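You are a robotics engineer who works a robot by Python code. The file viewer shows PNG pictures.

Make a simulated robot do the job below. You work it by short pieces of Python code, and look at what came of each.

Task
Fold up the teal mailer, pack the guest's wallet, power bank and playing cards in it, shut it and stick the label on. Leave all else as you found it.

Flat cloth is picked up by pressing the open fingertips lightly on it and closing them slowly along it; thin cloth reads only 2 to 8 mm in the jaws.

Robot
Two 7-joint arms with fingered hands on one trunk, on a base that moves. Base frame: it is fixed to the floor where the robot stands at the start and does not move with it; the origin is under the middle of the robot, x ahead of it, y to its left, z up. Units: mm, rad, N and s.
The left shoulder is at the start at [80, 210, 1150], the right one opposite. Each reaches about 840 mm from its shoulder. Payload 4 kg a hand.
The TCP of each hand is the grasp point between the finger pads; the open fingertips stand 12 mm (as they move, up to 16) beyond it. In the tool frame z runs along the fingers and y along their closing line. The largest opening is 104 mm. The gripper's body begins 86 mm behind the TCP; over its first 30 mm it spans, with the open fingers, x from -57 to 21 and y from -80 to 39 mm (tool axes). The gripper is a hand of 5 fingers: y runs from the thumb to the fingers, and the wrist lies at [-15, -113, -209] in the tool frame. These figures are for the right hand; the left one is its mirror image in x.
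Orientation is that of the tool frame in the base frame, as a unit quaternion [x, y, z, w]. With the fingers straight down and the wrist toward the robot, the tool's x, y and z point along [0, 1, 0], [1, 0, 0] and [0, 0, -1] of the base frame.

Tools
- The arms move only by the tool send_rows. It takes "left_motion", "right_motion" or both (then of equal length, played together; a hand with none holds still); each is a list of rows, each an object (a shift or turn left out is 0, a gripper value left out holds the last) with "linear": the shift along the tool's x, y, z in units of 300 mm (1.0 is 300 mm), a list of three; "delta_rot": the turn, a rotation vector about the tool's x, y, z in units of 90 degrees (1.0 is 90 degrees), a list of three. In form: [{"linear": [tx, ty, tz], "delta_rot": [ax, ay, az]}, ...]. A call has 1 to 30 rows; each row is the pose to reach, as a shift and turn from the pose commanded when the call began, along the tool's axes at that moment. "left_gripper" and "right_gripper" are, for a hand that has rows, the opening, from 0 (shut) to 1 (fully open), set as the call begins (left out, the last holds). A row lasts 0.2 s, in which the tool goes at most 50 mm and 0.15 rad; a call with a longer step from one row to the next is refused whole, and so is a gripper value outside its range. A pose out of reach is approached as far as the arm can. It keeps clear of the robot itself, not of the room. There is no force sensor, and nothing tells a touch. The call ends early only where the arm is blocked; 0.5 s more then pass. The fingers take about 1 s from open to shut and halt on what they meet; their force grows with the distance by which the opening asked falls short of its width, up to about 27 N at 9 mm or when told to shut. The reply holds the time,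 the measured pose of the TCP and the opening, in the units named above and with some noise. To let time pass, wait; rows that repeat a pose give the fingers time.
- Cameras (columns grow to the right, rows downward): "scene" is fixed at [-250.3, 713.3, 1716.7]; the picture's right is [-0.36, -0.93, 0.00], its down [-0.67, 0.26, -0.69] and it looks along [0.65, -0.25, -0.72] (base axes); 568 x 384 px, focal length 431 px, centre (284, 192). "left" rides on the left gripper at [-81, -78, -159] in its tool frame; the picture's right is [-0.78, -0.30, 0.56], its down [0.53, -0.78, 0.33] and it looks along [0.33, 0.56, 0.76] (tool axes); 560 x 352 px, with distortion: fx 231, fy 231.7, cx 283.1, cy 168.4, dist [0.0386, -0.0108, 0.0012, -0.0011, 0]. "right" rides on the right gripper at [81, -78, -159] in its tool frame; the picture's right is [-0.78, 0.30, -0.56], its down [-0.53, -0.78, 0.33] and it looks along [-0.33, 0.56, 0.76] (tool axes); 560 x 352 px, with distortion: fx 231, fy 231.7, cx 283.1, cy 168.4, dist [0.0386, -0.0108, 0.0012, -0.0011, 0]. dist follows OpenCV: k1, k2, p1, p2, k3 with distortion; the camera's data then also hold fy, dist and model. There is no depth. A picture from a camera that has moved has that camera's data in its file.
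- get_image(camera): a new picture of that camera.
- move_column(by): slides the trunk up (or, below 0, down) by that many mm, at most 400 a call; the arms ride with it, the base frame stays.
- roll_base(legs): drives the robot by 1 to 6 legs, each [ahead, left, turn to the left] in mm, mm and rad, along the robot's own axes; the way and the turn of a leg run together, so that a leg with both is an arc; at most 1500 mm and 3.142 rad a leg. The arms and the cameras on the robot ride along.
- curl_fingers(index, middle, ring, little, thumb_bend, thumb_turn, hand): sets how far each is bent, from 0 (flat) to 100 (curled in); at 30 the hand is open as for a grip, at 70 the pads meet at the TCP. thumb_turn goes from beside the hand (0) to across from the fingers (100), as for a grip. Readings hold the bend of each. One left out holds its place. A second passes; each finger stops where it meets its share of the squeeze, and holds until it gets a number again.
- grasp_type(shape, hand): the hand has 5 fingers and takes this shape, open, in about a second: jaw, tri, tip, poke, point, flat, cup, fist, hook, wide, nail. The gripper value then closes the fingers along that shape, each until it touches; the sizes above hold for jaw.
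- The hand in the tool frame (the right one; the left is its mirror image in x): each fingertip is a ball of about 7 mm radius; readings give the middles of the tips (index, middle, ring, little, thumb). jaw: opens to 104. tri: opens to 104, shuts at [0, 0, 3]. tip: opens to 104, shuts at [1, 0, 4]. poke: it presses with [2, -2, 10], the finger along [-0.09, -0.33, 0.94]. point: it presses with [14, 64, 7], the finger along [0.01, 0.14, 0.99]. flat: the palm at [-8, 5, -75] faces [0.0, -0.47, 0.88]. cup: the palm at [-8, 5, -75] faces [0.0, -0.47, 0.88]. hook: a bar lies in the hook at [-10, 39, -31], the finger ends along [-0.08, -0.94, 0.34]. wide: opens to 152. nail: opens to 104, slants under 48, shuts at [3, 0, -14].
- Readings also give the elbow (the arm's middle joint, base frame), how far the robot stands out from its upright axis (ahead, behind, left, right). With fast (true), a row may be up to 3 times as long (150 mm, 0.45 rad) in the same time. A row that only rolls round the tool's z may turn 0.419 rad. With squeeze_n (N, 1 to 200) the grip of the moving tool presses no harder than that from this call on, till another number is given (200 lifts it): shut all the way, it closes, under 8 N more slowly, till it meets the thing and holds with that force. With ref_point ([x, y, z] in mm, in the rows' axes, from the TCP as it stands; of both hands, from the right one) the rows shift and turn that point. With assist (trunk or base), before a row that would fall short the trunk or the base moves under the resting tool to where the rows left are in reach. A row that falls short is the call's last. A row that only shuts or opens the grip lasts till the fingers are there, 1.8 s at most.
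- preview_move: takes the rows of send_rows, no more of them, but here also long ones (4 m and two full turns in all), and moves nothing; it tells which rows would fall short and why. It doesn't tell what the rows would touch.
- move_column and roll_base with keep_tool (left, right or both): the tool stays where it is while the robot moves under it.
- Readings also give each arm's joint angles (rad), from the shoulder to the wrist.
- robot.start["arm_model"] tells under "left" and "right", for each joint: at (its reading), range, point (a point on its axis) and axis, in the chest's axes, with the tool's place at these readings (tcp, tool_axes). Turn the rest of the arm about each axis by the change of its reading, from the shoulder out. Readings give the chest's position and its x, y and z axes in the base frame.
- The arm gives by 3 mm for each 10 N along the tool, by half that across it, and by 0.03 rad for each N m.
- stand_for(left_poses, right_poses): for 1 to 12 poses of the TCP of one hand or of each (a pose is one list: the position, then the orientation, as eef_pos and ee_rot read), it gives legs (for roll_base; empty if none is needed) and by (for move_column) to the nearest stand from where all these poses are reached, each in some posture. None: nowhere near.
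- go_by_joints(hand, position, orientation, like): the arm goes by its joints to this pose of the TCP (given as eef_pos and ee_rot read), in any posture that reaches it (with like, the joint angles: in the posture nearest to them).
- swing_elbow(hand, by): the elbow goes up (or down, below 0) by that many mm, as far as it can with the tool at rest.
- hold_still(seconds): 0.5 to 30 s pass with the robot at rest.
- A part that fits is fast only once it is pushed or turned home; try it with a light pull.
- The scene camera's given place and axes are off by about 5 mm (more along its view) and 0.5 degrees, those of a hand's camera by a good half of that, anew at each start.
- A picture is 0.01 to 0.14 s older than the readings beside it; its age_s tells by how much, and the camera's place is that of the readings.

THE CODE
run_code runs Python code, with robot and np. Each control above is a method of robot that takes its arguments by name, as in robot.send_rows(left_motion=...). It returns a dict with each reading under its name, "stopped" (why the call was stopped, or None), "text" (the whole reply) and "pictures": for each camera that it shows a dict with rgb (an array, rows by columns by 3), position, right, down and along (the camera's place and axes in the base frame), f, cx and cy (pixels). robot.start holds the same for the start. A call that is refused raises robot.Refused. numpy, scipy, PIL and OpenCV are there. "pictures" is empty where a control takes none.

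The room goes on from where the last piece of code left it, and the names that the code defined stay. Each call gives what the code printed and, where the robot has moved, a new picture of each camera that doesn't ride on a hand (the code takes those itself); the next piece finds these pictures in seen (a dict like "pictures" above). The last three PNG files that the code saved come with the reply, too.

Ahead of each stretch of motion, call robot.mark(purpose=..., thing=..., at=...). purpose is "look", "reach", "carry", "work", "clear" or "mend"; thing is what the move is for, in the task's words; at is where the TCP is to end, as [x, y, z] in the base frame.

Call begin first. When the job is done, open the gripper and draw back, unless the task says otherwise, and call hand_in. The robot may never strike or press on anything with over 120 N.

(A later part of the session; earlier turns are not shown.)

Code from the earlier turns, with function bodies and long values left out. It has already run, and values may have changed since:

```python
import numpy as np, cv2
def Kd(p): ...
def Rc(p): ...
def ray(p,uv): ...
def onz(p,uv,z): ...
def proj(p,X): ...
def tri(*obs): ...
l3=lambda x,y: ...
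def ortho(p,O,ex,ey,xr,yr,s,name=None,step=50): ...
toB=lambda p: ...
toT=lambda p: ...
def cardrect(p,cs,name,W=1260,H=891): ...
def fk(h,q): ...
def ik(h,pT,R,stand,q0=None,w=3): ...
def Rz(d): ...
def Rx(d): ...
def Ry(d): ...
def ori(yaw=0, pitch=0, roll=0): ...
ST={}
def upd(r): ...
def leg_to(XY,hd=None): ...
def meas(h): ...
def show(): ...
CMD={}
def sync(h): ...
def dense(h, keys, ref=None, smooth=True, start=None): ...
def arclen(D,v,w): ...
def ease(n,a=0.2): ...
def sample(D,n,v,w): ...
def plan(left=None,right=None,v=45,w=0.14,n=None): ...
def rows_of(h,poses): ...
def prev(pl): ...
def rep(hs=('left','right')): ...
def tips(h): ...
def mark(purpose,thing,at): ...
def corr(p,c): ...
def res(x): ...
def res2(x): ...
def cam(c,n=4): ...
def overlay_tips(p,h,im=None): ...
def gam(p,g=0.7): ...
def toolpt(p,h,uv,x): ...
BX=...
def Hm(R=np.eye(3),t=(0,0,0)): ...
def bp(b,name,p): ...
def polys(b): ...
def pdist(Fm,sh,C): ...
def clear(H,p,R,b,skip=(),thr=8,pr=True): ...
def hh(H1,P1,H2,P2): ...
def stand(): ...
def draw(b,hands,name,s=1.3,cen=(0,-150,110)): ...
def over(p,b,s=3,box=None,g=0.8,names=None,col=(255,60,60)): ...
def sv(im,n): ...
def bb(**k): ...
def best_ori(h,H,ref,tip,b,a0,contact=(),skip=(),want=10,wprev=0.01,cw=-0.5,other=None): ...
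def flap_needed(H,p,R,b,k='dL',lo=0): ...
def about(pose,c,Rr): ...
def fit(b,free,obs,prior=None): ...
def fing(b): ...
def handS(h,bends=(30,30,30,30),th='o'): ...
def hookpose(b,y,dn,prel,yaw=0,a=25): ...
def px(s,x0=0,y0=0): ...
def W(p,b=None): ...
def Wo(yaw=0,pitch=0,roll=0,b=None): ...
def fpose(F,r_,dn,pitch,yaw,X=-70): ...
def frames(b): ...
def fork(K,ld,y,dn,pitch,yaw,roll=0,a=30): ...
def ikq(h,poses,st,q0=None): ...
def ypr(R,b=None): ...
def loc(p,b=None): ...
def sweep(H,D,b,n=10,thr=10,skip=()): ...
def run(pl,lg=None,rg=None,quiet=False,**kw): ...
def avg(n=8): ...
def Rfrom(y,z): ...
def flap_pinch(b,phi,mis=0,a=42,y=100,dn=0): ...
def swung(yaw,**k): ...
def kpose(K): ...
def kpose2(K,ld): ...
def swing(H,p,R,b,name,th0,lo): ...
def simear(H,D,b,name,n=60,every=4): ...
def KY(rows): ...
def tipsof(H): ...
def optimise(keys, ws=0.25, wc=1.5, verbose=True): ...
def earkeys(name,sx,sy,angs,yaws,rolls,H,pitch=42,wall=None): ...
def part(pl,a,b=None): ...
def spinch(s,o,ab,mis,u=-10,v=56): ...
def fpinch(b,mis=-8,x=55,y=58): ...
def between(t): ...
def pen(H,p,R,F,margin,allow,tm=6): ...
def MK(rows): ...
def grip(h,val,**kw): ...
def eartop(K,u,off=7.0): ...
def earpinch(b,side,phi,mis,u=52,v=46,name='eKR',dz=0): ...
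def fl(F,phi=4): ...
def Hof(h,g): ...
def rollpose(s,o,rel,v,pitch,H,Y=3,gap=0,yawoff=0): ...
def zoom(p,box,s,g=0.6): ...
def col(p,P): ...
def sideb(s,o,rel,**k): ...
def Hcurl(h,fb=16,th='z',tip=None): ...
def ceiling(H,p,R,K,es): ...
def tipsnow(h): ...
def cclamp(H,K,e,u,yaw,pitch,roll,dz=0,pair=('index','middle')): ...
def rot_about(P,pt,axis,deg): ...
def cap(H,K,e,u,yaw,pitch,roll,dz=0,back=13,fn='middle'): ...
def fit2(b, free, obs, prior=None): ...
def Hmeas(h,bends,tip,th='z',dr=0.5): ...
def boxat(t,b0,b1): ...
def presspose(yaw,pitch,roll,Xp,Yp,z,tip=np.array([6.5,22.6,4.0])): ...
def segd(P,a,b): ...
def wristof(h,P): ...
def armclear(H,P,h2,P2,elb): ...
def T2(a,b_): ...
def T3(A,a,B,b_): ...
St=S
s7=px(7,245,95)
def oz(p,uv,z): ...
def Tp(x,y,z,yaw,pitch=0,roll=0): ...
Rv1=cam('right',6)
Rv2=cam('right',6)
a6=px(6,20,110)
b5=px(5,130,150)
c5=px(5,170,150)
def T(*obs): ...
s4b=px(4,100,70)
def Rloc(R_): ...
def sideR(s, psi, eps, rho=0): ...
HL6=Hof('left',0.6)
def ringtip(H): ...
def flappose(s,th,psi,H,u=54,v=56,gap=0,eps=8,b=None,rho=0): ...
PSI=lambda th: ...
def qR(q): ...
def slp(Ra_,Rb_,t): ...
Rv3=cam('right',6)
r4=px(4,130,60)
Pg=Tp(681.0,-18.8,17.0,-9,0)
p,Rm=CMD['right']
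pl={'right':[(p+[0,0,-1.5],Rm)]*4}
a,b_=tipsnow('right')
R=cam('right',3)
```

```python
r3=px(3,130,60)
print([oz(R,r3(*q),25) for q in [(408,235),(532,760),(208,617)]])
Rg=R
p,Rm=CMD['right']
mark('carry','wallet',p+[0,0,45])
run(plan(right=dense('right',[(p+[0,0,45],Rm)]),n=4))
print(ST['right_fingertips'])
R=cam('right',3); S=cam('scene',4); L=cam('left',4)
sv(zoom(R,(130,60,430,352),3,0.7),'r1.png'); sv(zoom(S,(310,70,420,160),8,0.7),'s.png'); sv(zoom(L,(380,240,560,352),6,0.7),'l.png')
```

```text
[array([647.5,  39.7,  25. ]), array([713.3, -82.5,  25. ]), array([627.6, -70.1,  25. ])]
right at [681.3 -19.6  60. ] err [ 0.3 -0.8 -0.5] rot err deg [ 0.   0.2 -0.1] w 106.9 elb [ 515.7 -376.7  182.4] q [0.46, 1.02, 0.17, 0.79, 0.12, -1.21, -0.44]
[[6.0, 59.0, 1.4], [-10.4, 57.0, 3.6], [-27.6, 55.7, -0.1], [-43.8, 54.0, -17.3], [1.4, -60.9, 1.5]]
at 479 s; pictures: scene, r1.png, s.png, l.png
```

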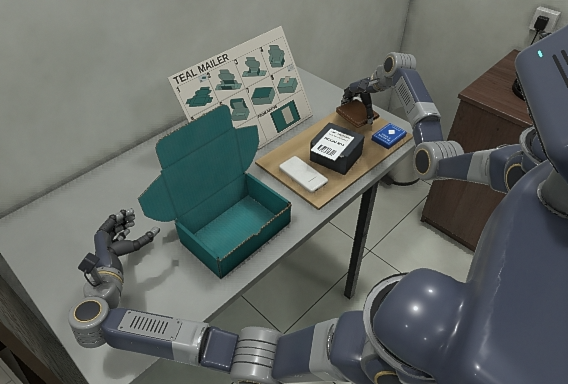

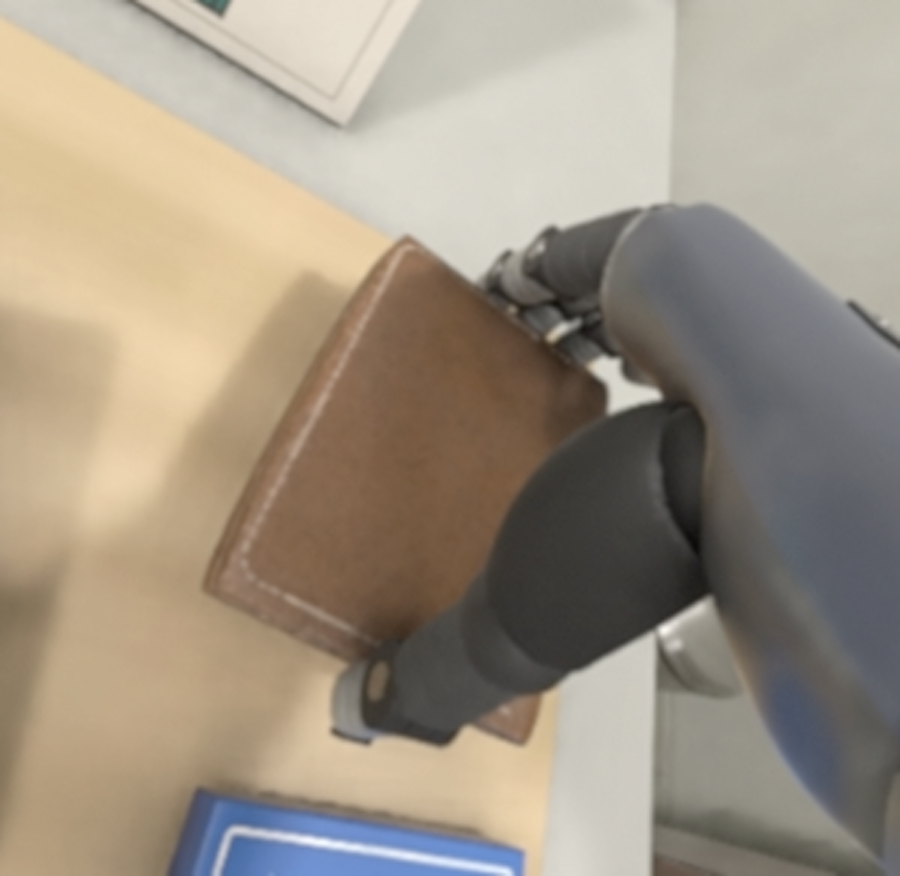

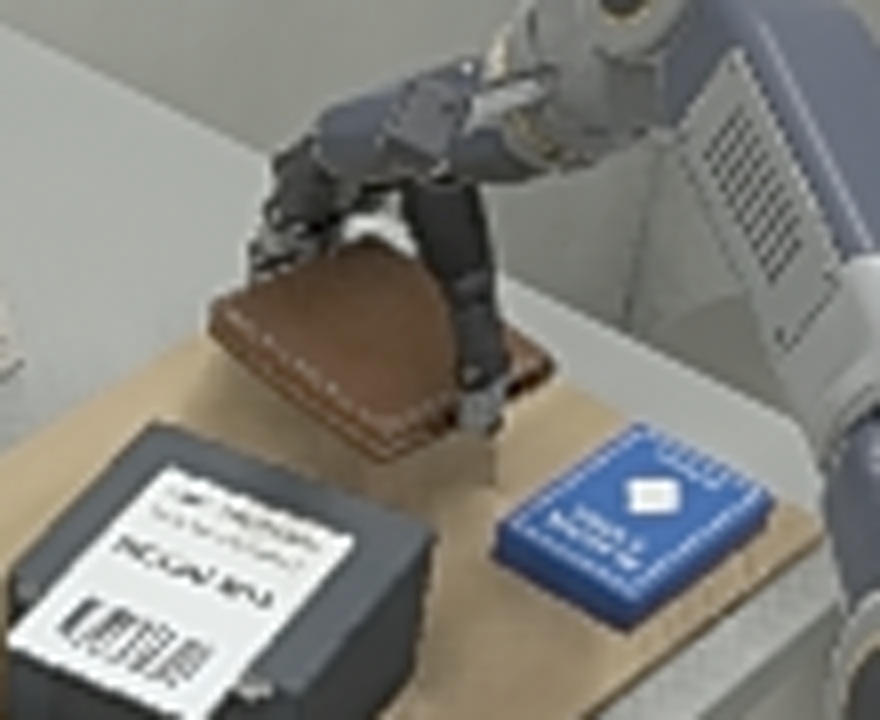

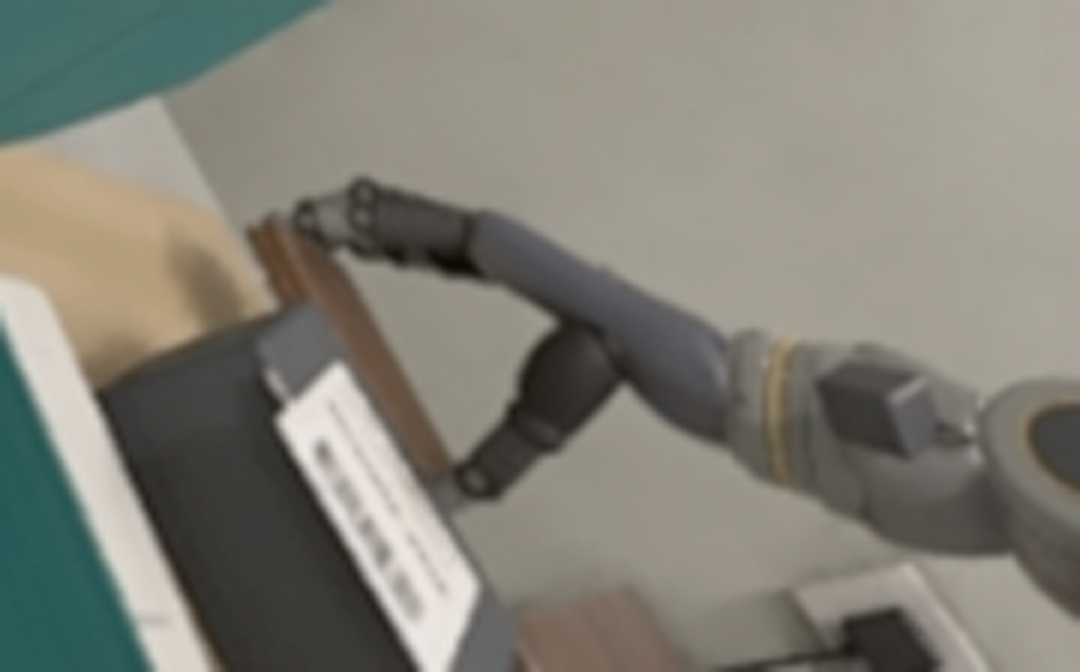

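```python
def Hwide(tp,payload=None):
    C,N=Hof('right',1.0); C=C.copy(); t0=tipsof((C,N))
    for k,f in enumerate(['index','middle','ring','little','thumb']):
        d=np.array(tp[k])-t0[f][:3]
        for i,nm in enumerate(N):
            if nm.startswith(f) or (f=='thumb' and nm=='thenar'):
                C[i,:3]+=d*np.clip((C[i,2]+80)/(t0[f][2]+80),0,1)
    if payload is not None:
        (lx,ly,lz),(cx,cy,cz)=payload; r_=min(lz/2,6)
        pts=[[cx+x,cy+y,cz+z,r_] for x in np.linspace(-lx/2+r_,lx/2-r_,6) for y in np.linspace(-ly/2+r_,ly/2-r_,8) for z in (-lz/2+r_,lz/2-r_)]
        C=np.vstack([C,pts]); N=np.r_[N,['load']*len(pts)]
    return C,N
Hw=Hwide(ST['right_fingertips'],((86,112,18),(1,-1,4)))
def boxd(Pts,c,half,yaw):
    q=(Pts-np.array(c))@Rz(yaw); d=np.abs(q)-half; return np.linalg.norm(np.maximum(d,0),axis=1)+np.minimum(d.max(1),0)
OBST={'disp':((515.5,-77,45),(56,59,38),11.3),'label':((485.5,-83.5,83),(59,39,3),11.3),'cards':((702,-138,17),(47,33,10),-2),'bank':((388,-61,16),(35,71,8),-3)}
def obst(H,P,names=None):
    C=P[0]+H[0][:,:3]@P[1].T; out={}
    for k,(c,h,y) in OBST.items():
        if names and k not in names: continue
        d=boxd(C,c,np.array(h),y)-H[0][:,3]; i=d.argmin(); out[k]=(round(d[i]),str(H[1][i]))
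    # instruction card: plane from (y=122,z=0) to (274,260), x 212..640
    nrm=np.array([0,-260,152.]); nrm/=np.linalg.norm(nrm); d=(C-[0,120,0])@nrm-H[0][:,3]; m=(C[:,0]>190)&(C[:,0]<660)
    if m.any(): out['card']=round(d[m].min())
    return out
def checkpl(H,Ps,b,thr=15,H2=None,P2=None,step=1):
    for i,P in enumerate(Ps[::step]):
        o=obst(H,P); o={k:v for k,v in o.items() if (v if k=='card' else v[0])<thr}
        print(i*step,np.round(P[0]),np.round(ypr(P[1])),clear(H,P[0],P[1],b,thr=thr),o if o else '',hh(H,P,H2,P2) if H2 is not None and hh(H,P,H2,P2)[0]<40 else '')
def Bp(x,y,z,yaw,pitch=0,roll=0): return (W([x,y,z]),Wo(yaw,pitch,roll))
keys=[Tp(668,-32,112,-6),Tp(590,-65,140,10),Tp(400,-92,145,48),Bp(90,-12,140,84),Bp(8,2,112,90),Bp(0,3,60,90),Bp(0,3,16.5,90)]
pl=plan(right=dense('right',keys),v=42,w=0.14)
checkpl(Hw,pl['right'],BX,H2=HL6,P2=CMD['left'])
prev(pl)
```

```text
0 [679. -23.  82.] [-8.  0.  0.]   
1 [671. -30. 107.] [-6.  0.  0.]   
2 [651. -42. 125.] [-1.  0.  0.]   
3 [617. -57. 136.] [5. 0. 0.]   
4 [578. -68. 141.] [13.  0.  0.]   
5 [539. -76. 142.] [21.  0.  0.]   
6 [499. -83. 144.] [28.  0.  0.]   
7 [458. -89. 145.] [36.  0.  0.]   
8 [418. -92. 145.] [44.  0.  0.]   
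9 [378. -92. 145.] [52.  0.  0.]   
10 [339. -91. 144.] [60.  0.  0.]   
11 [300. -88. 144.] [68.  0.  0.]   
12 [260. -86. 142.] [76.  0.  0.]   
13 [221. -82. 140.] [84.  0.  0.]   
14 [181. -77. 134.] [87.  0.  0.]   
15 [142. -71. 120.] [90.  0.  0.]   
16 [128. -69.  87.] [91.  0.  0.]   
17 [126. -69.  56.] [91.  0.  0.]   
18 [126. -69.  33.] [91.  0.  0.]   
19 [126. -69.  16.] [91.  0.  0.] floor:1(load) table:3(load)  
preview 20 rows: every row is in reach
right fingertips at the last pose, as now bent (base frame): [[417.0, 627.0, 856.0], [433.0, 633.0, 854.0], [449.0, 639.0, 858.0], [463.0, 644.0, 875.0], [473.0, 521.0, 857.0]]
at 479 s; pictures: scene
```

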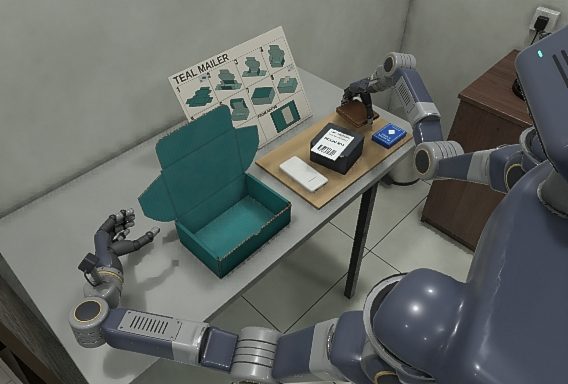

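```python
mark('carry','wallet',keys[-1][0])
run(pl)
print(ST['right_fingertips'])
R=cam('right',3); S=cam('scene',4); L=cam('left',4)
sv(over(R,BX,2),'r2.png'); sv(over(S,BX,4,(100,70,400,354)),'s4.png')
```

```text
right at [126.2 -69.1  19.1] err [ 0.5 -0.3  2.6] rot err deg [-0.1  0.  -0.1] w 98.8 elb [ 335.9 -340.6  220.9] q [-0.29, 1.17, -0.08, 0.36, 0.71, -1.36, -1.35]
[[6.0, 57.8, 1.8], [-10.4, 57.0, 3.6], [-28.0, 56.4, 1.2], [-43.8, 54.0, -17.3], [1.7, -59.0, 1.5]]
at 484 s; pictures: scene, r2.png, s4.png
```

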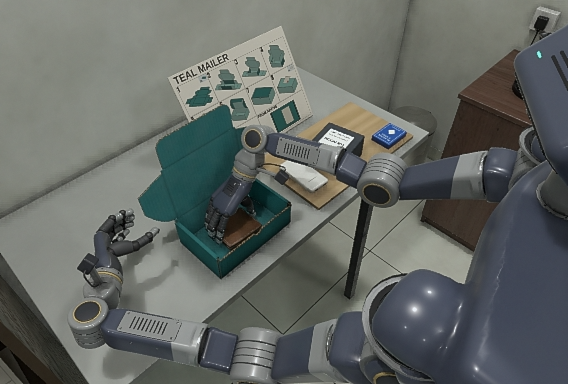

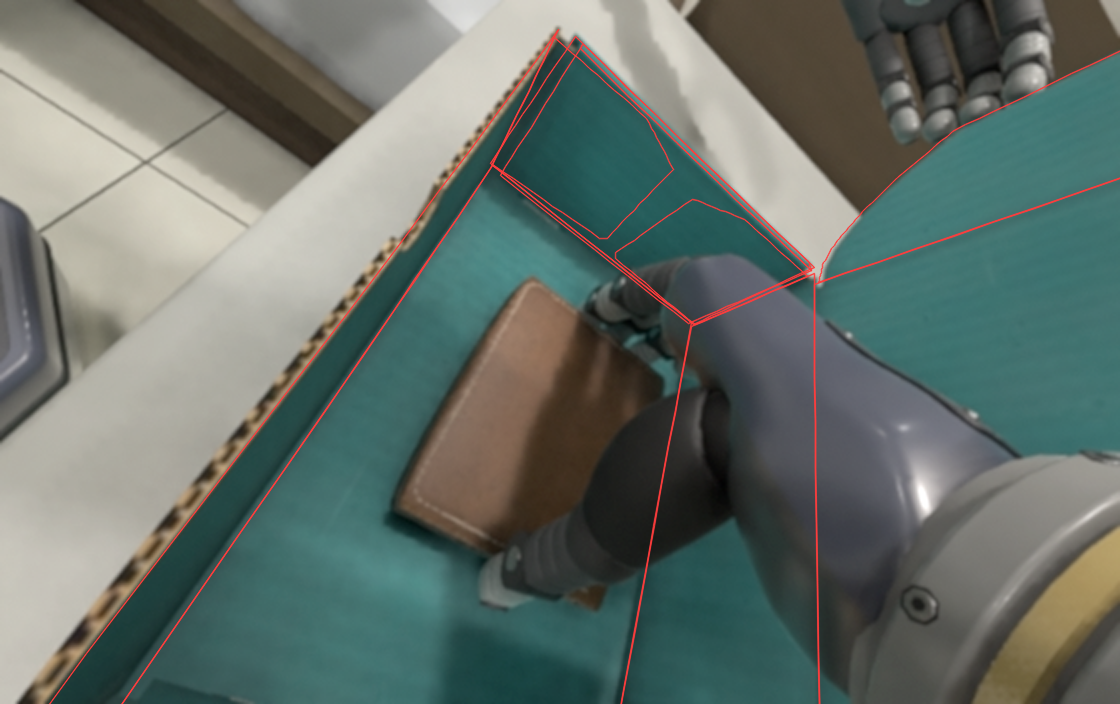

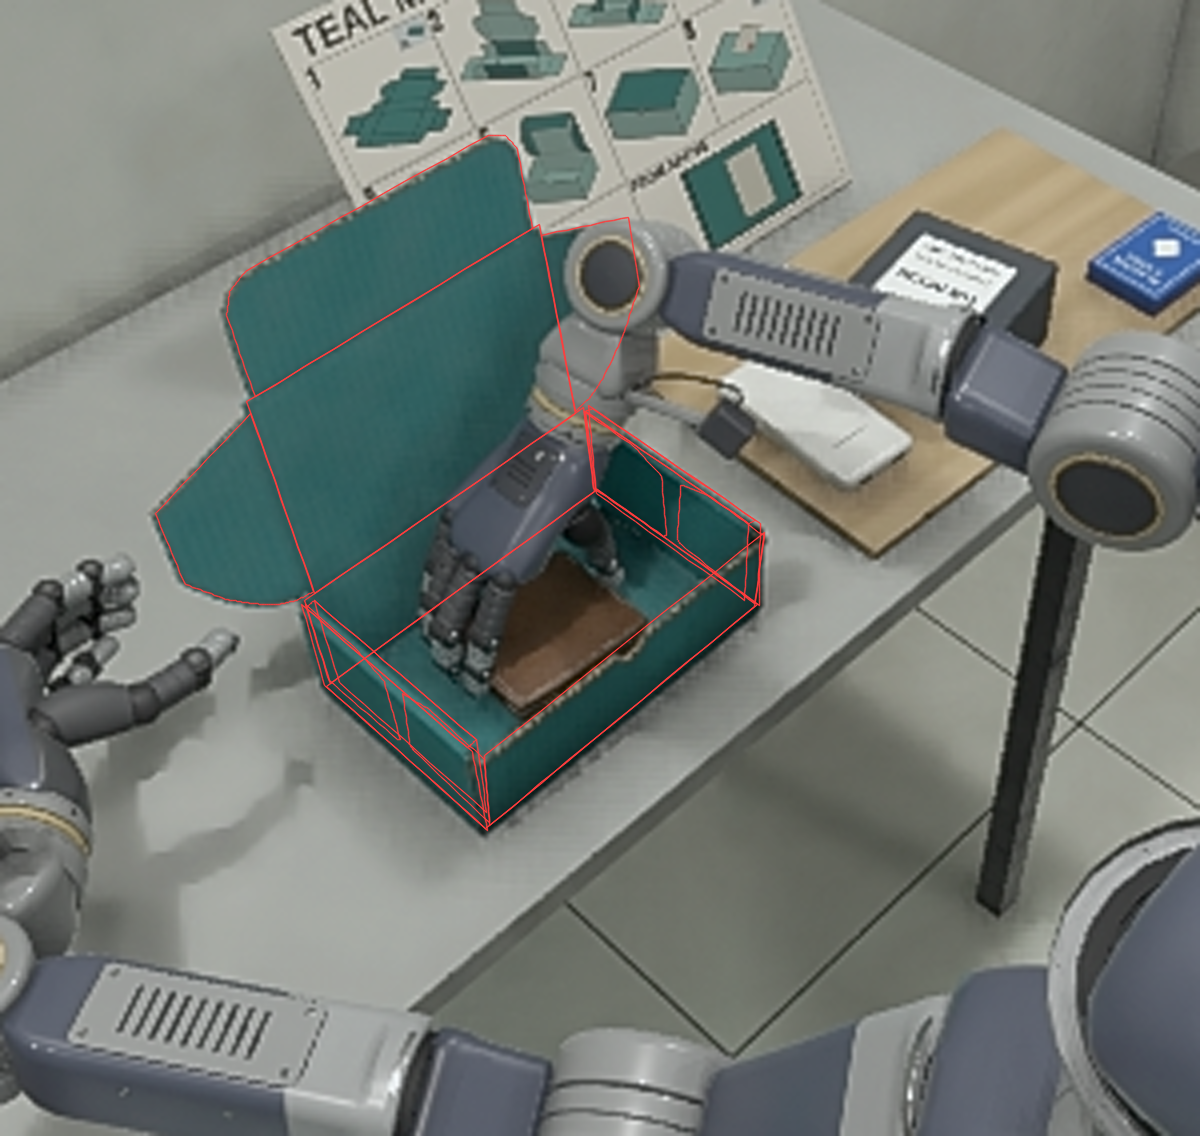

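```python
mark('clear','wallet',CMD['right'][0])
grip('right',1.0)
WT=[[8.1,82.3,-13],[-11.1,82,-11],[-28.3,82,-15],[-47.4,75,-34],[-2,-83,-14]]
HW=Hwide(WT)
# bank outline from the two hand-camera views (silhouette at mid height)
for z in (16,22):
    print(z,[oz(Rv2,a6(*q),z) for q in [(640,150),(120,612),(730,140),(930,255),(140,712),(430,828),(600,775),(830,470)]])
    print(z,[oz(Rv1,c5(*q),z) for q in [(405,275),(275,640),(460,248),(565,312),(300,714),(440,773),(505,730),(582,370)]])
for roll in (0,-10,10,-16,16):
  for X in (384,376):
    Rm=ori(-4.5,0,roll); P=(np.array([X,-62,17.])-Rm@np.array([0,0,-8.]),Rm)
    C=P[0]+np.array(WT)@Rm.T
    print(roll,X,obst(HW,P,['disp','label']),np.round(C[:,2]))
```

```text
right width 151.8 [14.0, 16.0, 13.0, 2.0, 0.0, 100.0]
16 [array([356.8,   2.2,  16. ]), array([ 350.7, -118.4,   16. ]), array([368.2,  16. ,  16. ]), array([415.5,  14.1,  16. ]), array([ 362.1, -130.4,   16. ]), array([ 403.1, -133.1,   16. ]), array([ 419.4, -117.4,   16. ]), array([423.1, -47.4,  16. ])]
16 [array([355.9,  -3.4,  16. ]), array([ 349.4, -116.7,   16. ]), array([372.5,  16.7,  16. ]), array([418.1,  14.6,  16. ]), array([ 361.2, -130. ,   16. ]), array([ 403.2, -131.8,   16. ]), array([ 420.6, -117.1,   16. ]), array([428.7,  -3.4,  16. ])]
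22 [array([358.3,  -2.2,  22. ]), array([ 352.3, -120.2,   22. ]), array([369.4,  11.4,  22. ]), array([415.7,   9.5,  22. ]), array([ 363.4, -132.1,   22. ]), array([ 403.6, -134.7,   22. ]), array([ 419.6, -119.3,   22. ]), array([423.2, -50.7,  22. ])]
22 [array([353.4,  -7.6,  22. ]), array([ 347. , -118.6,   22. ]), array([369.6,  12. ,  22. ]), array([414.3,  10. ,  22. ]), array([ 358.6, -131.7,   22. ]), array([ 399.7, -133.4,   22. ]), array([ 416.8, -119. ,   22. ]), array([424.6,  -7.7,  22. ])]
0 384 {'disp': (6, 'little1'), 'label': (-4, 'palm'), 'card': 89} [22. 20. 24. 43. 23.]
0 376 {'disp': (14, 'little1'), 'label': (-3, 'palm'), 'card': 89} [22. 20. 24. 43. 23.]
-10 384 {'disp': (17, 'little1'), 'label': (4, 'palm'), 'card': 89} [21. 22. 29. 51. 23.]
-10 376 {'disp': (25, 'little1'), 'label': (8, 'palm'), 'card': 89} [21. 22. 29. 51. 23.]
10 384 {'disp': (-6, 'palm'), 'label': (-13, 'palm'), 'card': 89} [23. 18. 19. 34. 23.]
10 376 {'disp': (2, 'palm'), 'label': (-12, 'palm'), 'card': 89} [23. 18. 19. 34. 23.]
-16 384 {'disp': (24, 'little1'), 'label': (10, 'palm'), 'card': 88} [20. 23. 32. 55. 23.]
-16 376 {'disp': (32, 'little1'), 'label': (15, 'palm'), 'card': 88} [20. 23. 32. 55. 23.]
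16 384 {'disp': (-12, 'palm'), 'label': (-17, 'palm'), 'card': 88} [24. 17. 16. 29. 22.]
16 376 {'disp': (-4, 'palm'), 'label': (-16, 'palm'), 'card': 88} [24. 17. 16. 29. 22.]
at 486 s; pictures: scene
```

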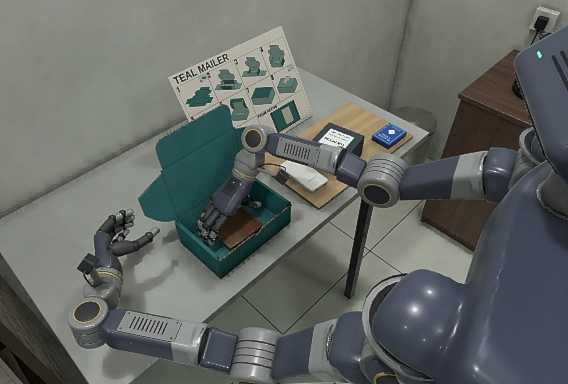

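```python
RB=ori(-3,0,-10)
def bankpose(X,Y,z): return (np.array([X,Y,z],float),RB)
keys=[Bp(0,2,70,90),Bp(25,-8,108,86),Tp(260,-105,122,50,0,-4),Tp(345,-85,105,12,0,-9),bankpose(368,-61,62)]
pl=plan(right=dense('right',keys),v=44,w=0.145)
checkpl(HW,pl['right'],BX,H2=HL6,P2=CMD['left'])
prev(pl)
```

```text
0 [126. -69.  39.] [91.  0.  0.]   
1 [126. -70.  68.] [91.  0.  0.]   
2 [141. -76. 100.] [89.  0.  0.]   
3 [167. -84. 112.] [82. -0. -1.]   
4 [190. -91. 117.] [74. -0. -1.]   
5 [214. -98. 120.] [66. -0. -2.]   
6 [ 237. -103.  121.] [59. -0. -3.]   
7 [ 258. -105.  122.] [51. -0. -4.]   
8 [ 278. -104.  121.] [43. -0. -5.]   
9 [ 297. -101.  119.] [35. -0. -6.]   
10 [314. -97. 116.] [27. -0. -7.]   
11 [331. -91. 111.] [20. -0. -8.]   
12 [345. -85. 105.] [12. -0. -9.]   
13 [356. -76.  91.] [ 5. -0. -9.]   
14 [364. -67.  74.] [  0.  -0. -10.]   
15 [368. -61.  62.] [ -3.   0. -10.]   
preview 16 rows: every row is in reach
right fingertips at the last pose, as now bent (base frame): [[627.0, 396.0, 916.0], [634.0, 380.0, 918.0], [641.0, 366.0, 925.0], [637.0, 350.0, 946.0], [475.0, 330.0, 918.0]]
at 486 s; pictures: scene
```

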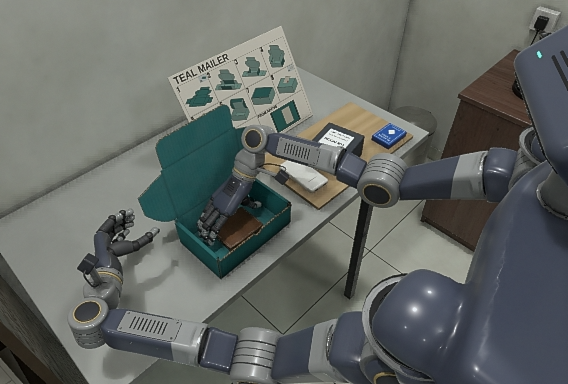

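```python
mark('reach','power bank',keys[-1][0])
run(pl)
print(ST['right_fingertips']); print(tips('right'))
Rv4=cam('right',6); S=cam('scene',4)
sv(zoom(Rv4,(150,70,430,352),4,1.0),'r2.png'); sv(over(S,BX,4,(100,70,400,354)),'s4.png')
```

```text
right at [368.3 -61.5  61.5] err [ 0.3 -0.5 -0.5] rot err deg [ 0.1 -0.3 -0.1] w 152.0 elb [ 390.6 -428.2  110. ] q [-0.12, 0.68, -0.07, 1.39, -0.24, -1.46, 0.14]
[[5.7, 82.3, -14.2], [-10.8, 82.8, -12.9], [-28.2, 84.7, -17.7], [-45.0, 75.7, -35.0], [0.4, -84.8, -16.4]]
[[ 364.7   21.1   74.6]
 [ 381.1   20.7   76.2]
 [ 397.5   21.7   84. ]
 [ 410.4   12.   104. ]
 [ 360.5 -146.    77.5]]
at 490 s; pictures: scene, r2.png, s4.png
```

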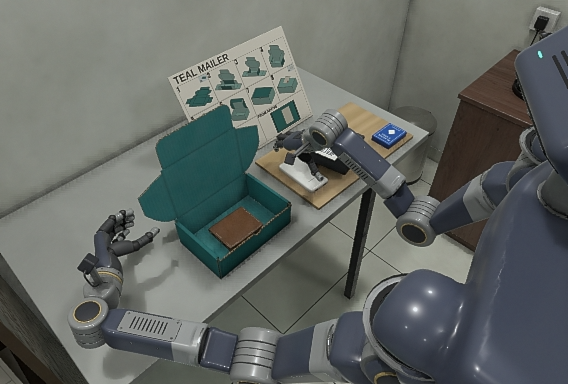

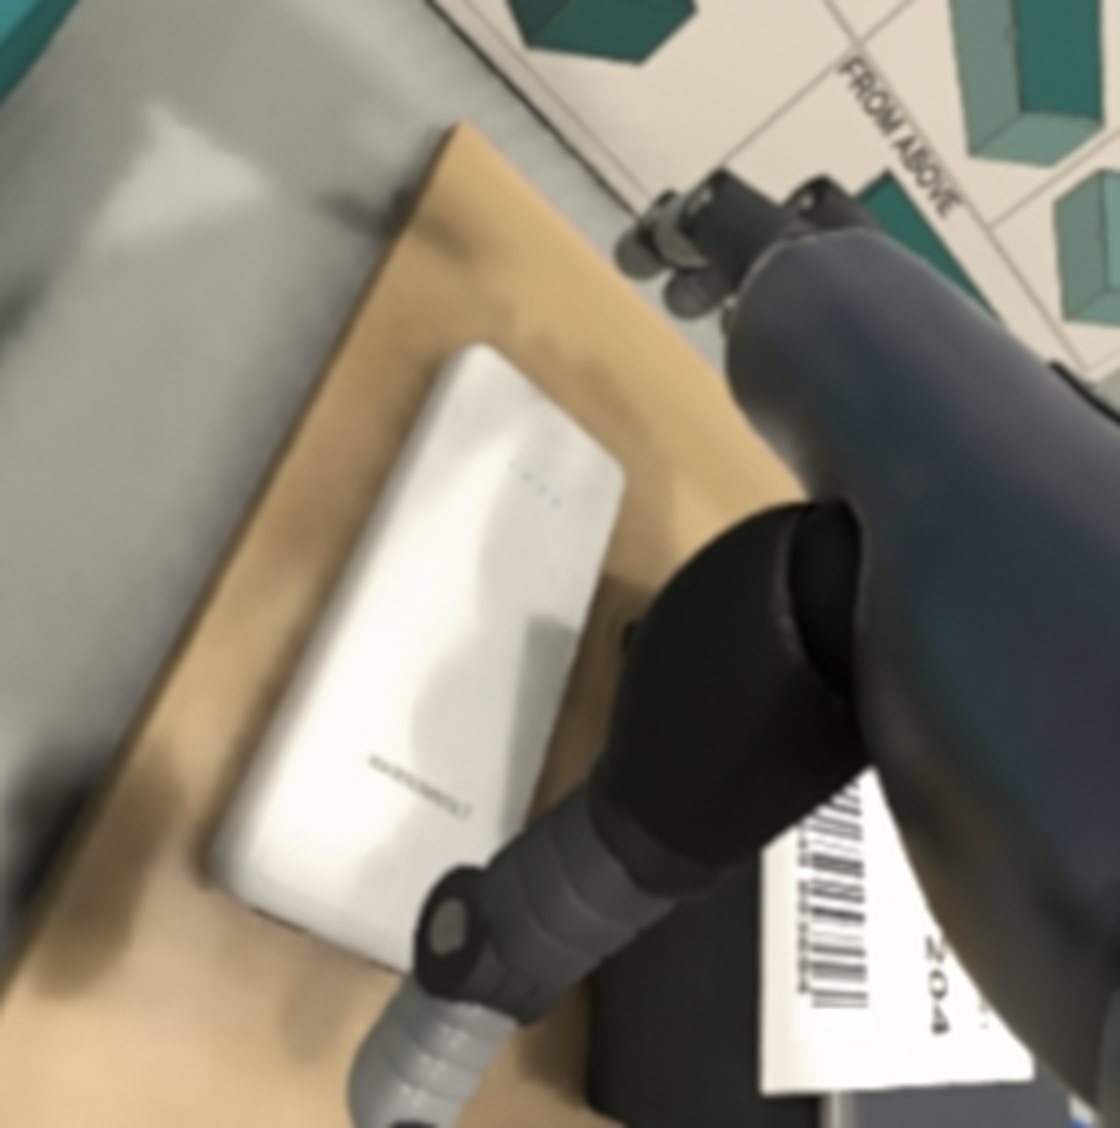

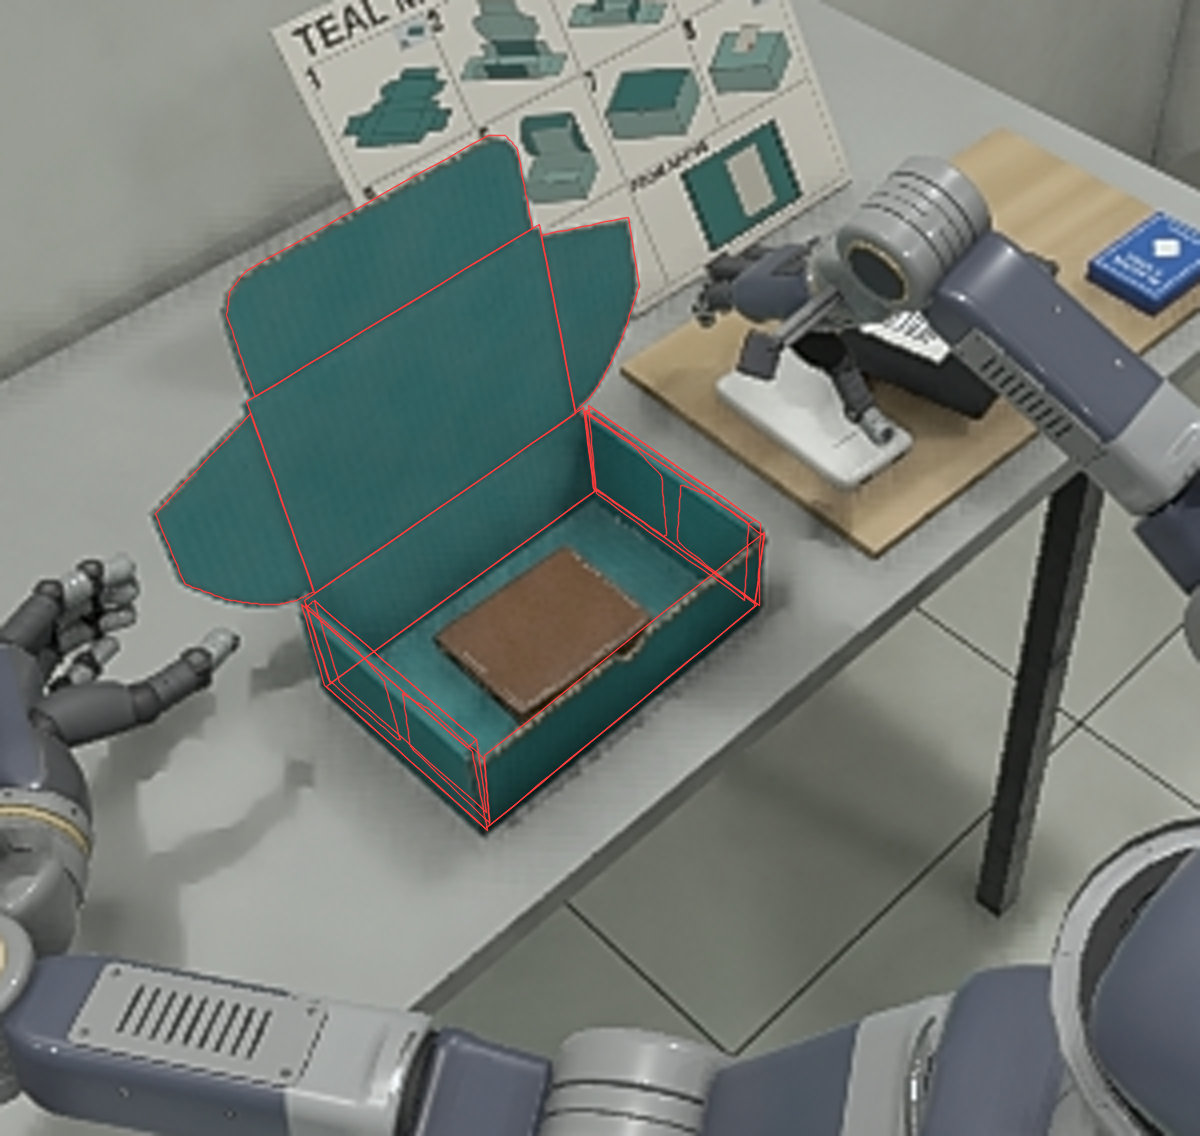

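```python
q4=px(4,150,70)
print('text',T((Rv4,q4(370,762)),(Rv2,a6(358,540))),T((Rv4,q4(470,812)),(Rv2,a6(552,622))))
print('led',T((Rv4,q4(513,467)),(Rv2,a6(712,248))),T((Rv4,q4(558,502)),(Rv2,a6(798,296))))
print('label FL',T((Rv4,q4(763,1093)),(Rv2,b5(66,438))),'FR',T((Rv4,q4(1032,1080)),(Rv2,b5(650,548))))
for z in (14,18,22):
    print(z,'back',[oz(Rv4,q4(*q),z) for q in [(505,355),(605,445)]],'front',[oz(Rv4,q4(*q),z) for q in [(255,908),(400,972)]],'left',[oz(Rv4,q4(*q),z) for q in [(440,375),(225,825)]],'right',[oz(Rv4,q4(*q),z) for q in [(618,520),(535,800)]])
print('wallet in box',[np.round(loc(oz(S,s4b(*q),20))) for q in [(436,636),(563,547),(652,618),(522,713)]])
```

```text
text (array([369.7, -99.5,  25.6]), array([0.2, 0.2])) (array([ 399.8, -100.2,   25.3]), array([0.1, 0.1]))
led (array([381.2, -19.3,  26.3]), array([0.5, 0.5])) (array([399.3, -19.9,  26. ]), array([0.3, 0.3]))
label FL (array([ 435.5, -132.4,   84.2]), array([0.4, 0.4])) FR (array([ 548.8, -111.3,   84.7]), array([0.4, 0.4]))
14 back [array([374.7,  17.5,  14. ]), array([420.9,  14.8,  14. ])] front [array([ 363. , -130.3,   14. ]), array([ 402.3, -132.8,   14. ])] left [array([357.2,  -2. ,  14. ]), array([ 349.9, -118.9,   14. ])] right [array([433.9,  -4.9,  14. ]), array([428.5, -89.2,  14. ])]
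18 back [array([372.2,  14.3,  18. ]), array([417.4,  11.7,  18. ])] front [array([ 360.7, -130.3,   18. ]), array([ 399.2, -132.8,   18. ])] left [array([355.1,  -4.8,  18. ]), array([ 347.9, -119.2,   18. ])] right [array([430.1,  -7.6,  18. ]), array([424.8, -90.2,  18. ])]
22 back [array([369.7,  11.2,  22. ]), array([413.9,   8.6,  22. ])] front [array([ 358.4, -130.4,   22. ]), array([ 396.1, -132.8,   22. ])] left [array([352.9,  -7.6,  22. ]), array([ 345.9, -119.5,   22. ])] right [array([426.4, -10.3,  22. ]), array([421.1, -91.1,  22. ])]
wallet in box [array([-52.,  44.,  20.]), array([54., 40., 20.]), array([ 52., -46.,  20.]), array([-55., -41.,  20.])]
at 490 s; pictures: none, as the robot has not moved
```

```python
RB=ori(-3.3,0,-10)
Pg=bankpose(380.5,-60,9.5)
pl=plan(right=dense('right',[bankpose(377.5,-60,28),Pg]),n=4)
checkpl(HW,pl['right'],BX,thr=10)
mark('reach','power bank',Pg[0])
run(pl)
print(tips('right'))
R=cam('right',4); S=cam('scene',4); L=cam('left',4)
sv(zoom(R,(150,70,430,352),3,0.8),'r1.png'); sv(zoom(S,(255,110,355,210),8,0.7),'s.png')
```

```text
0 [372. -60.  50.] [ -3.   0. -10.]   
1 [376. -60.  36.] [ -3.   0. -10.]   
2 [379. -60.  21.] [ -3.  -0. -10.]  {'bank': (7, 'index3')} 
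3 [380. -60.  10.] [ -3.  -0. -10.]  {'label': (8, 'palm'), 'bank': (1, 'index3')} 
right at [380.4 -60.8   9.2] err [-0.1 -0.8 -0.3] rot err deg [ 0.1 -0.3  0.2] w 152.0 elb [ 397.9 -447.5  100.8] q [-0.09, 0.59, -0.07, 1.33, -0.24, -1.31, 0.14]
[[ 376.7   21.8   22.3]
 [ 393.2   21.4   23.9]
 [ 409.5   22.4   31.7]
 [ 422.5   12.7   51.7]
 [ 372.5 -145.3   25.2]]
at 491 s; pictures: scene, r1.png, s.png
```

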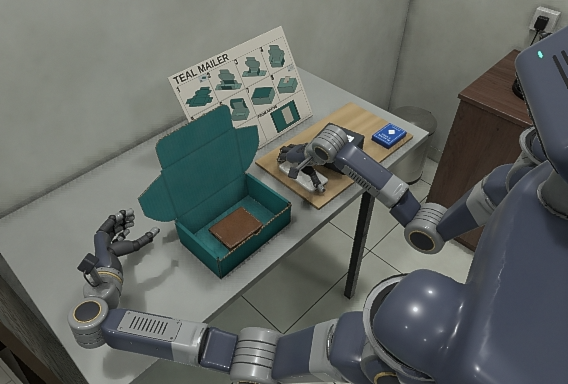

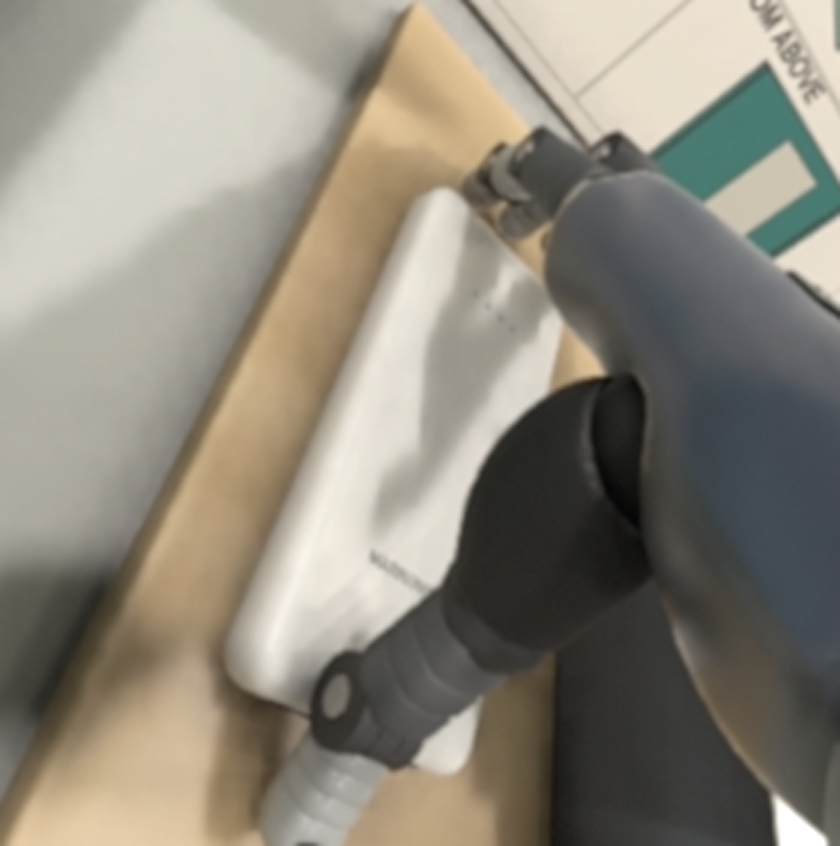

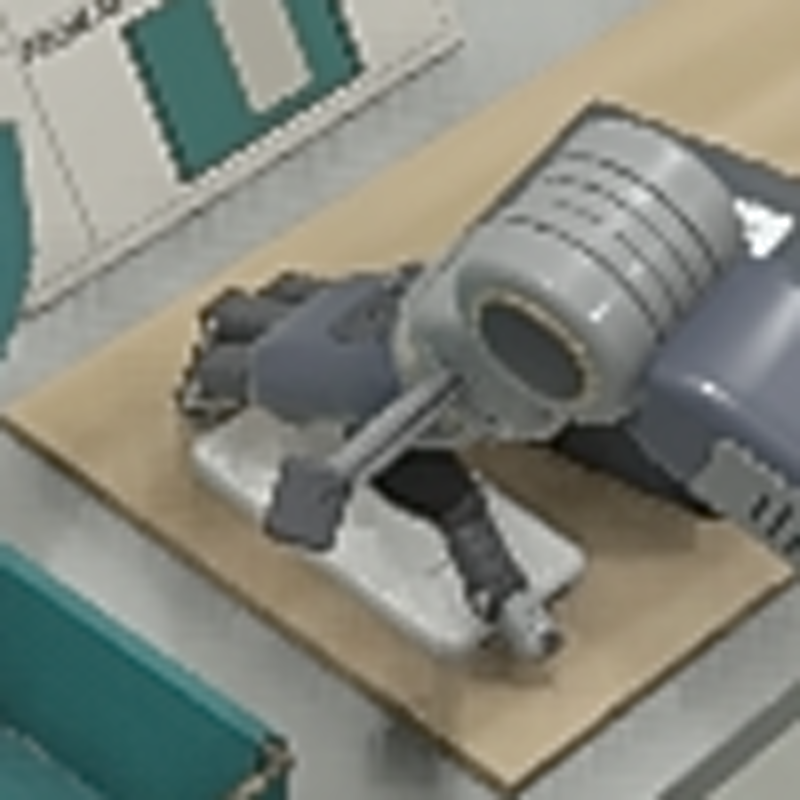

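```python
RB=ori(-3.3,1.0,-10)
Pg=bankpose(380.5,-59.5,7.5)
run({'right':[Pg]*4},rg=0.0,squeeze_n=25)
print(ST['right_fingertips']); print(tips('right')); a,b_=tipsnow('right'); print(b_)
R=cam('right',4); Rg=R
sv(zoom(R,(150,70,430,352),3,0.8),'r1.png')
```

```text
right at [379.  -60.4  10.2] err [-1.5 -0.9  2.7] rot err deg [-0.2 -0.   0.2] w 144.2 elb [ 397.3 -450.9   95.4] q [-0.09, 0.58, -0.07, 1.34, -0.24, -1.3, 0.15]
[[5.5, 76.4, -8.5], [-12.3, 76.3, -6.9], [-28.5, 74.9, -8.7], [-42.9, 65.6, -25.7], [0.2, -83.7, -13.9]]
[[ 376.    16.2   18.6]
 [ 393.8   15.1   20.1]
 [ 409.3   12.9   24.7]
 [ 420.     2.7   43.9]
 [ 372.  -144.    22.7]]
[[  5.4  74.7  -9. ]
 [-11.6  74.5  -7. ]
 [-28.9  73.5  -9. ]
 [-43.5  65.1 -24.9]
 [ -0.8 -83.8 -13.7]]
at 492 s; pictures: scene, r1.png
```

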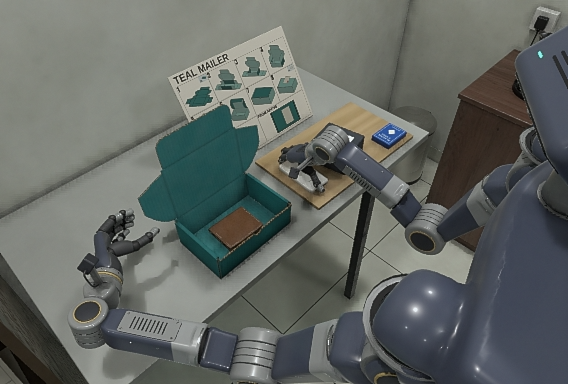

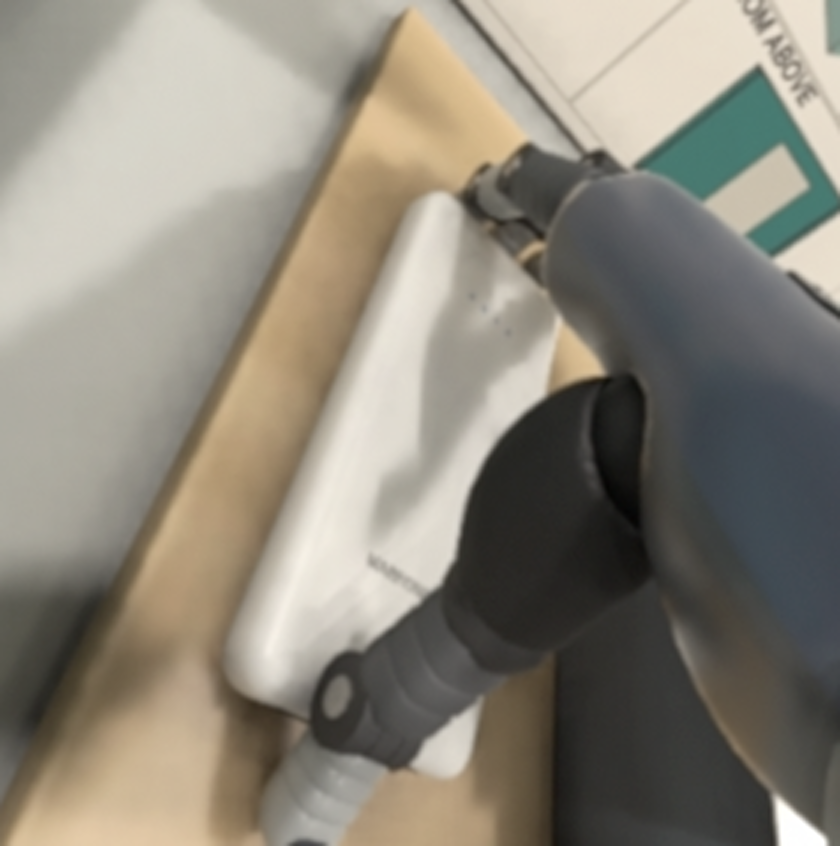

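```python
p,Rm=CMD['right']
mark('carry','power bank',p+[-2,0,15])
run(plan(right=dense('right',[(p+[-2,0,15],Rm)]),n=5))
print(ST['right_fingertips'])
R=cam('right',4); S=cam('scene',4)
sv(zoom(R,(150,70,430,352),3,0.8),'r1.png'); sv(zoom(S,(255,110,355,210),8,0.7),'s.png')
```

```text
right at [379.4 -59.6  24. ] err [ 0.9 -0.1  1.5] rot err deg [-0.2 -0.  -0. ] w 139.4 elb [ 398.7 -445.5   98. ] q [-0.09, 0.6, -0.07, 1.36, -0.24, -1.34, 0.14]
[[6.1, 71.2, -5.6], [-11.2, 71.0, -5.0], [-26.9, 71.6, -8.5], [-43.2, 65.0, -25.3], [-0.6, -74.3, -9.6]]
at 494 s; pictures: scene, r1.png, s.png
```

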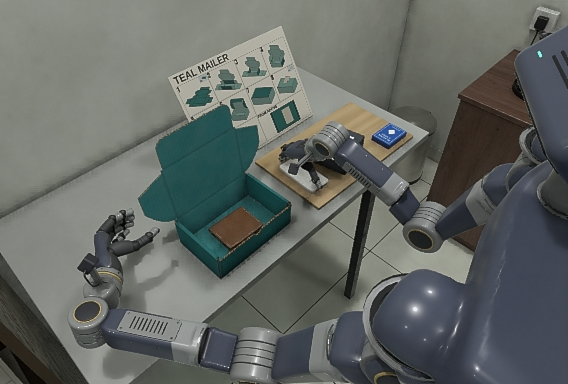

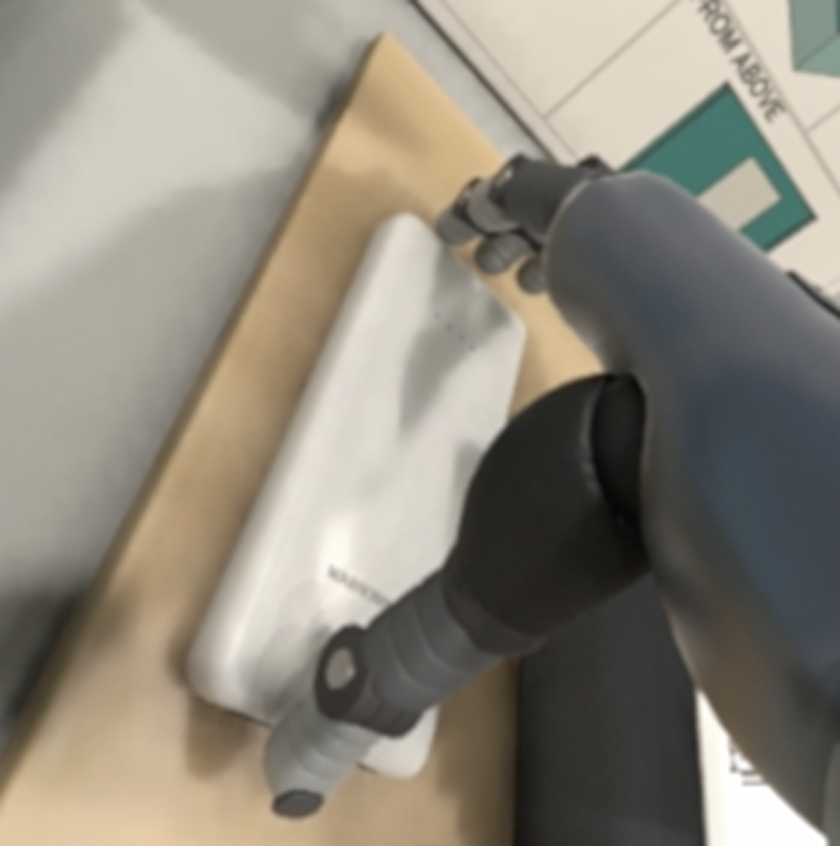

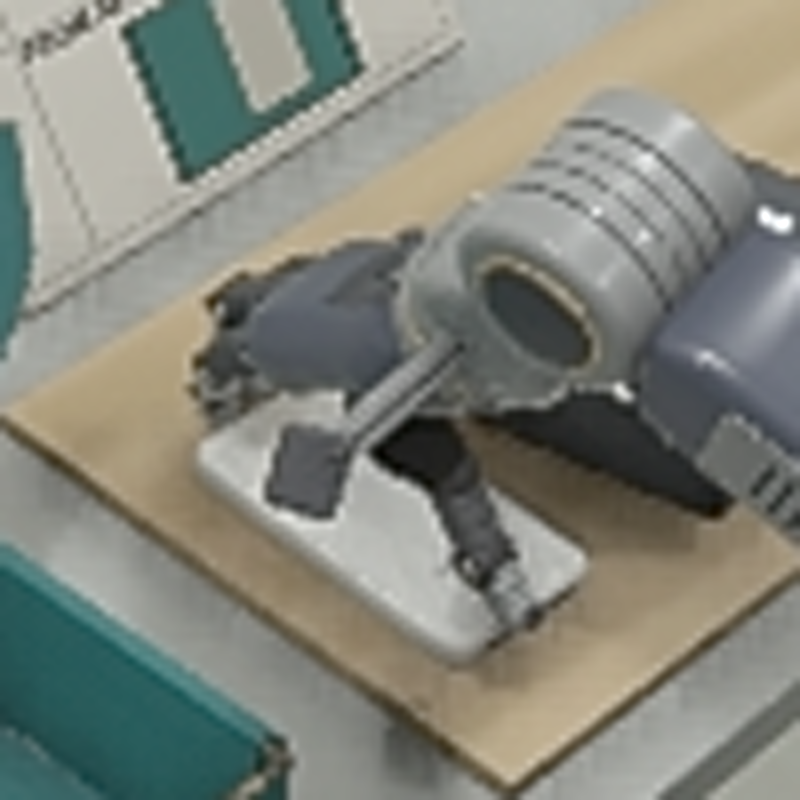

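```python
p,Rm=CMD['right']
p1=p+[-14,44,-2.5]
mark('mend','power bank',p1)
run(plan(right=dense('right',[(p+[-1,3,-2.5],Rm),(p1,Rm)]),n=6),squeeze_n=12)
print(ST['right_fingertips'])
Rv5=cam('right',4); S=cam('scene',4)
sv(zoom(Rv5,(150,70,430,352),3,0.8),'r1.png'); sv(zoom(S,(245,105,365,215),8,0.7),'s.png')
```

```text
right at [365.1 -19.5  21.9] err [ 0.6 -4.   1.9] rot err deg [-0.6 -0.   0.2] w 133.3 elb [ 388.8 -409.7  124.3] q [-0.12, 0.74, -0.07, 1.13, -0.25, -1.26, 0.18]
[[6.4, 70.2, -5.2], [-9.8, 71.1, -3.0], [-27.0, 73.2, -8.7], [-43.1, 63.5, -23.7], [-0.1, -77.1, -8.6]]
at 495 s; pictures: scene, r1.png, s.png
```

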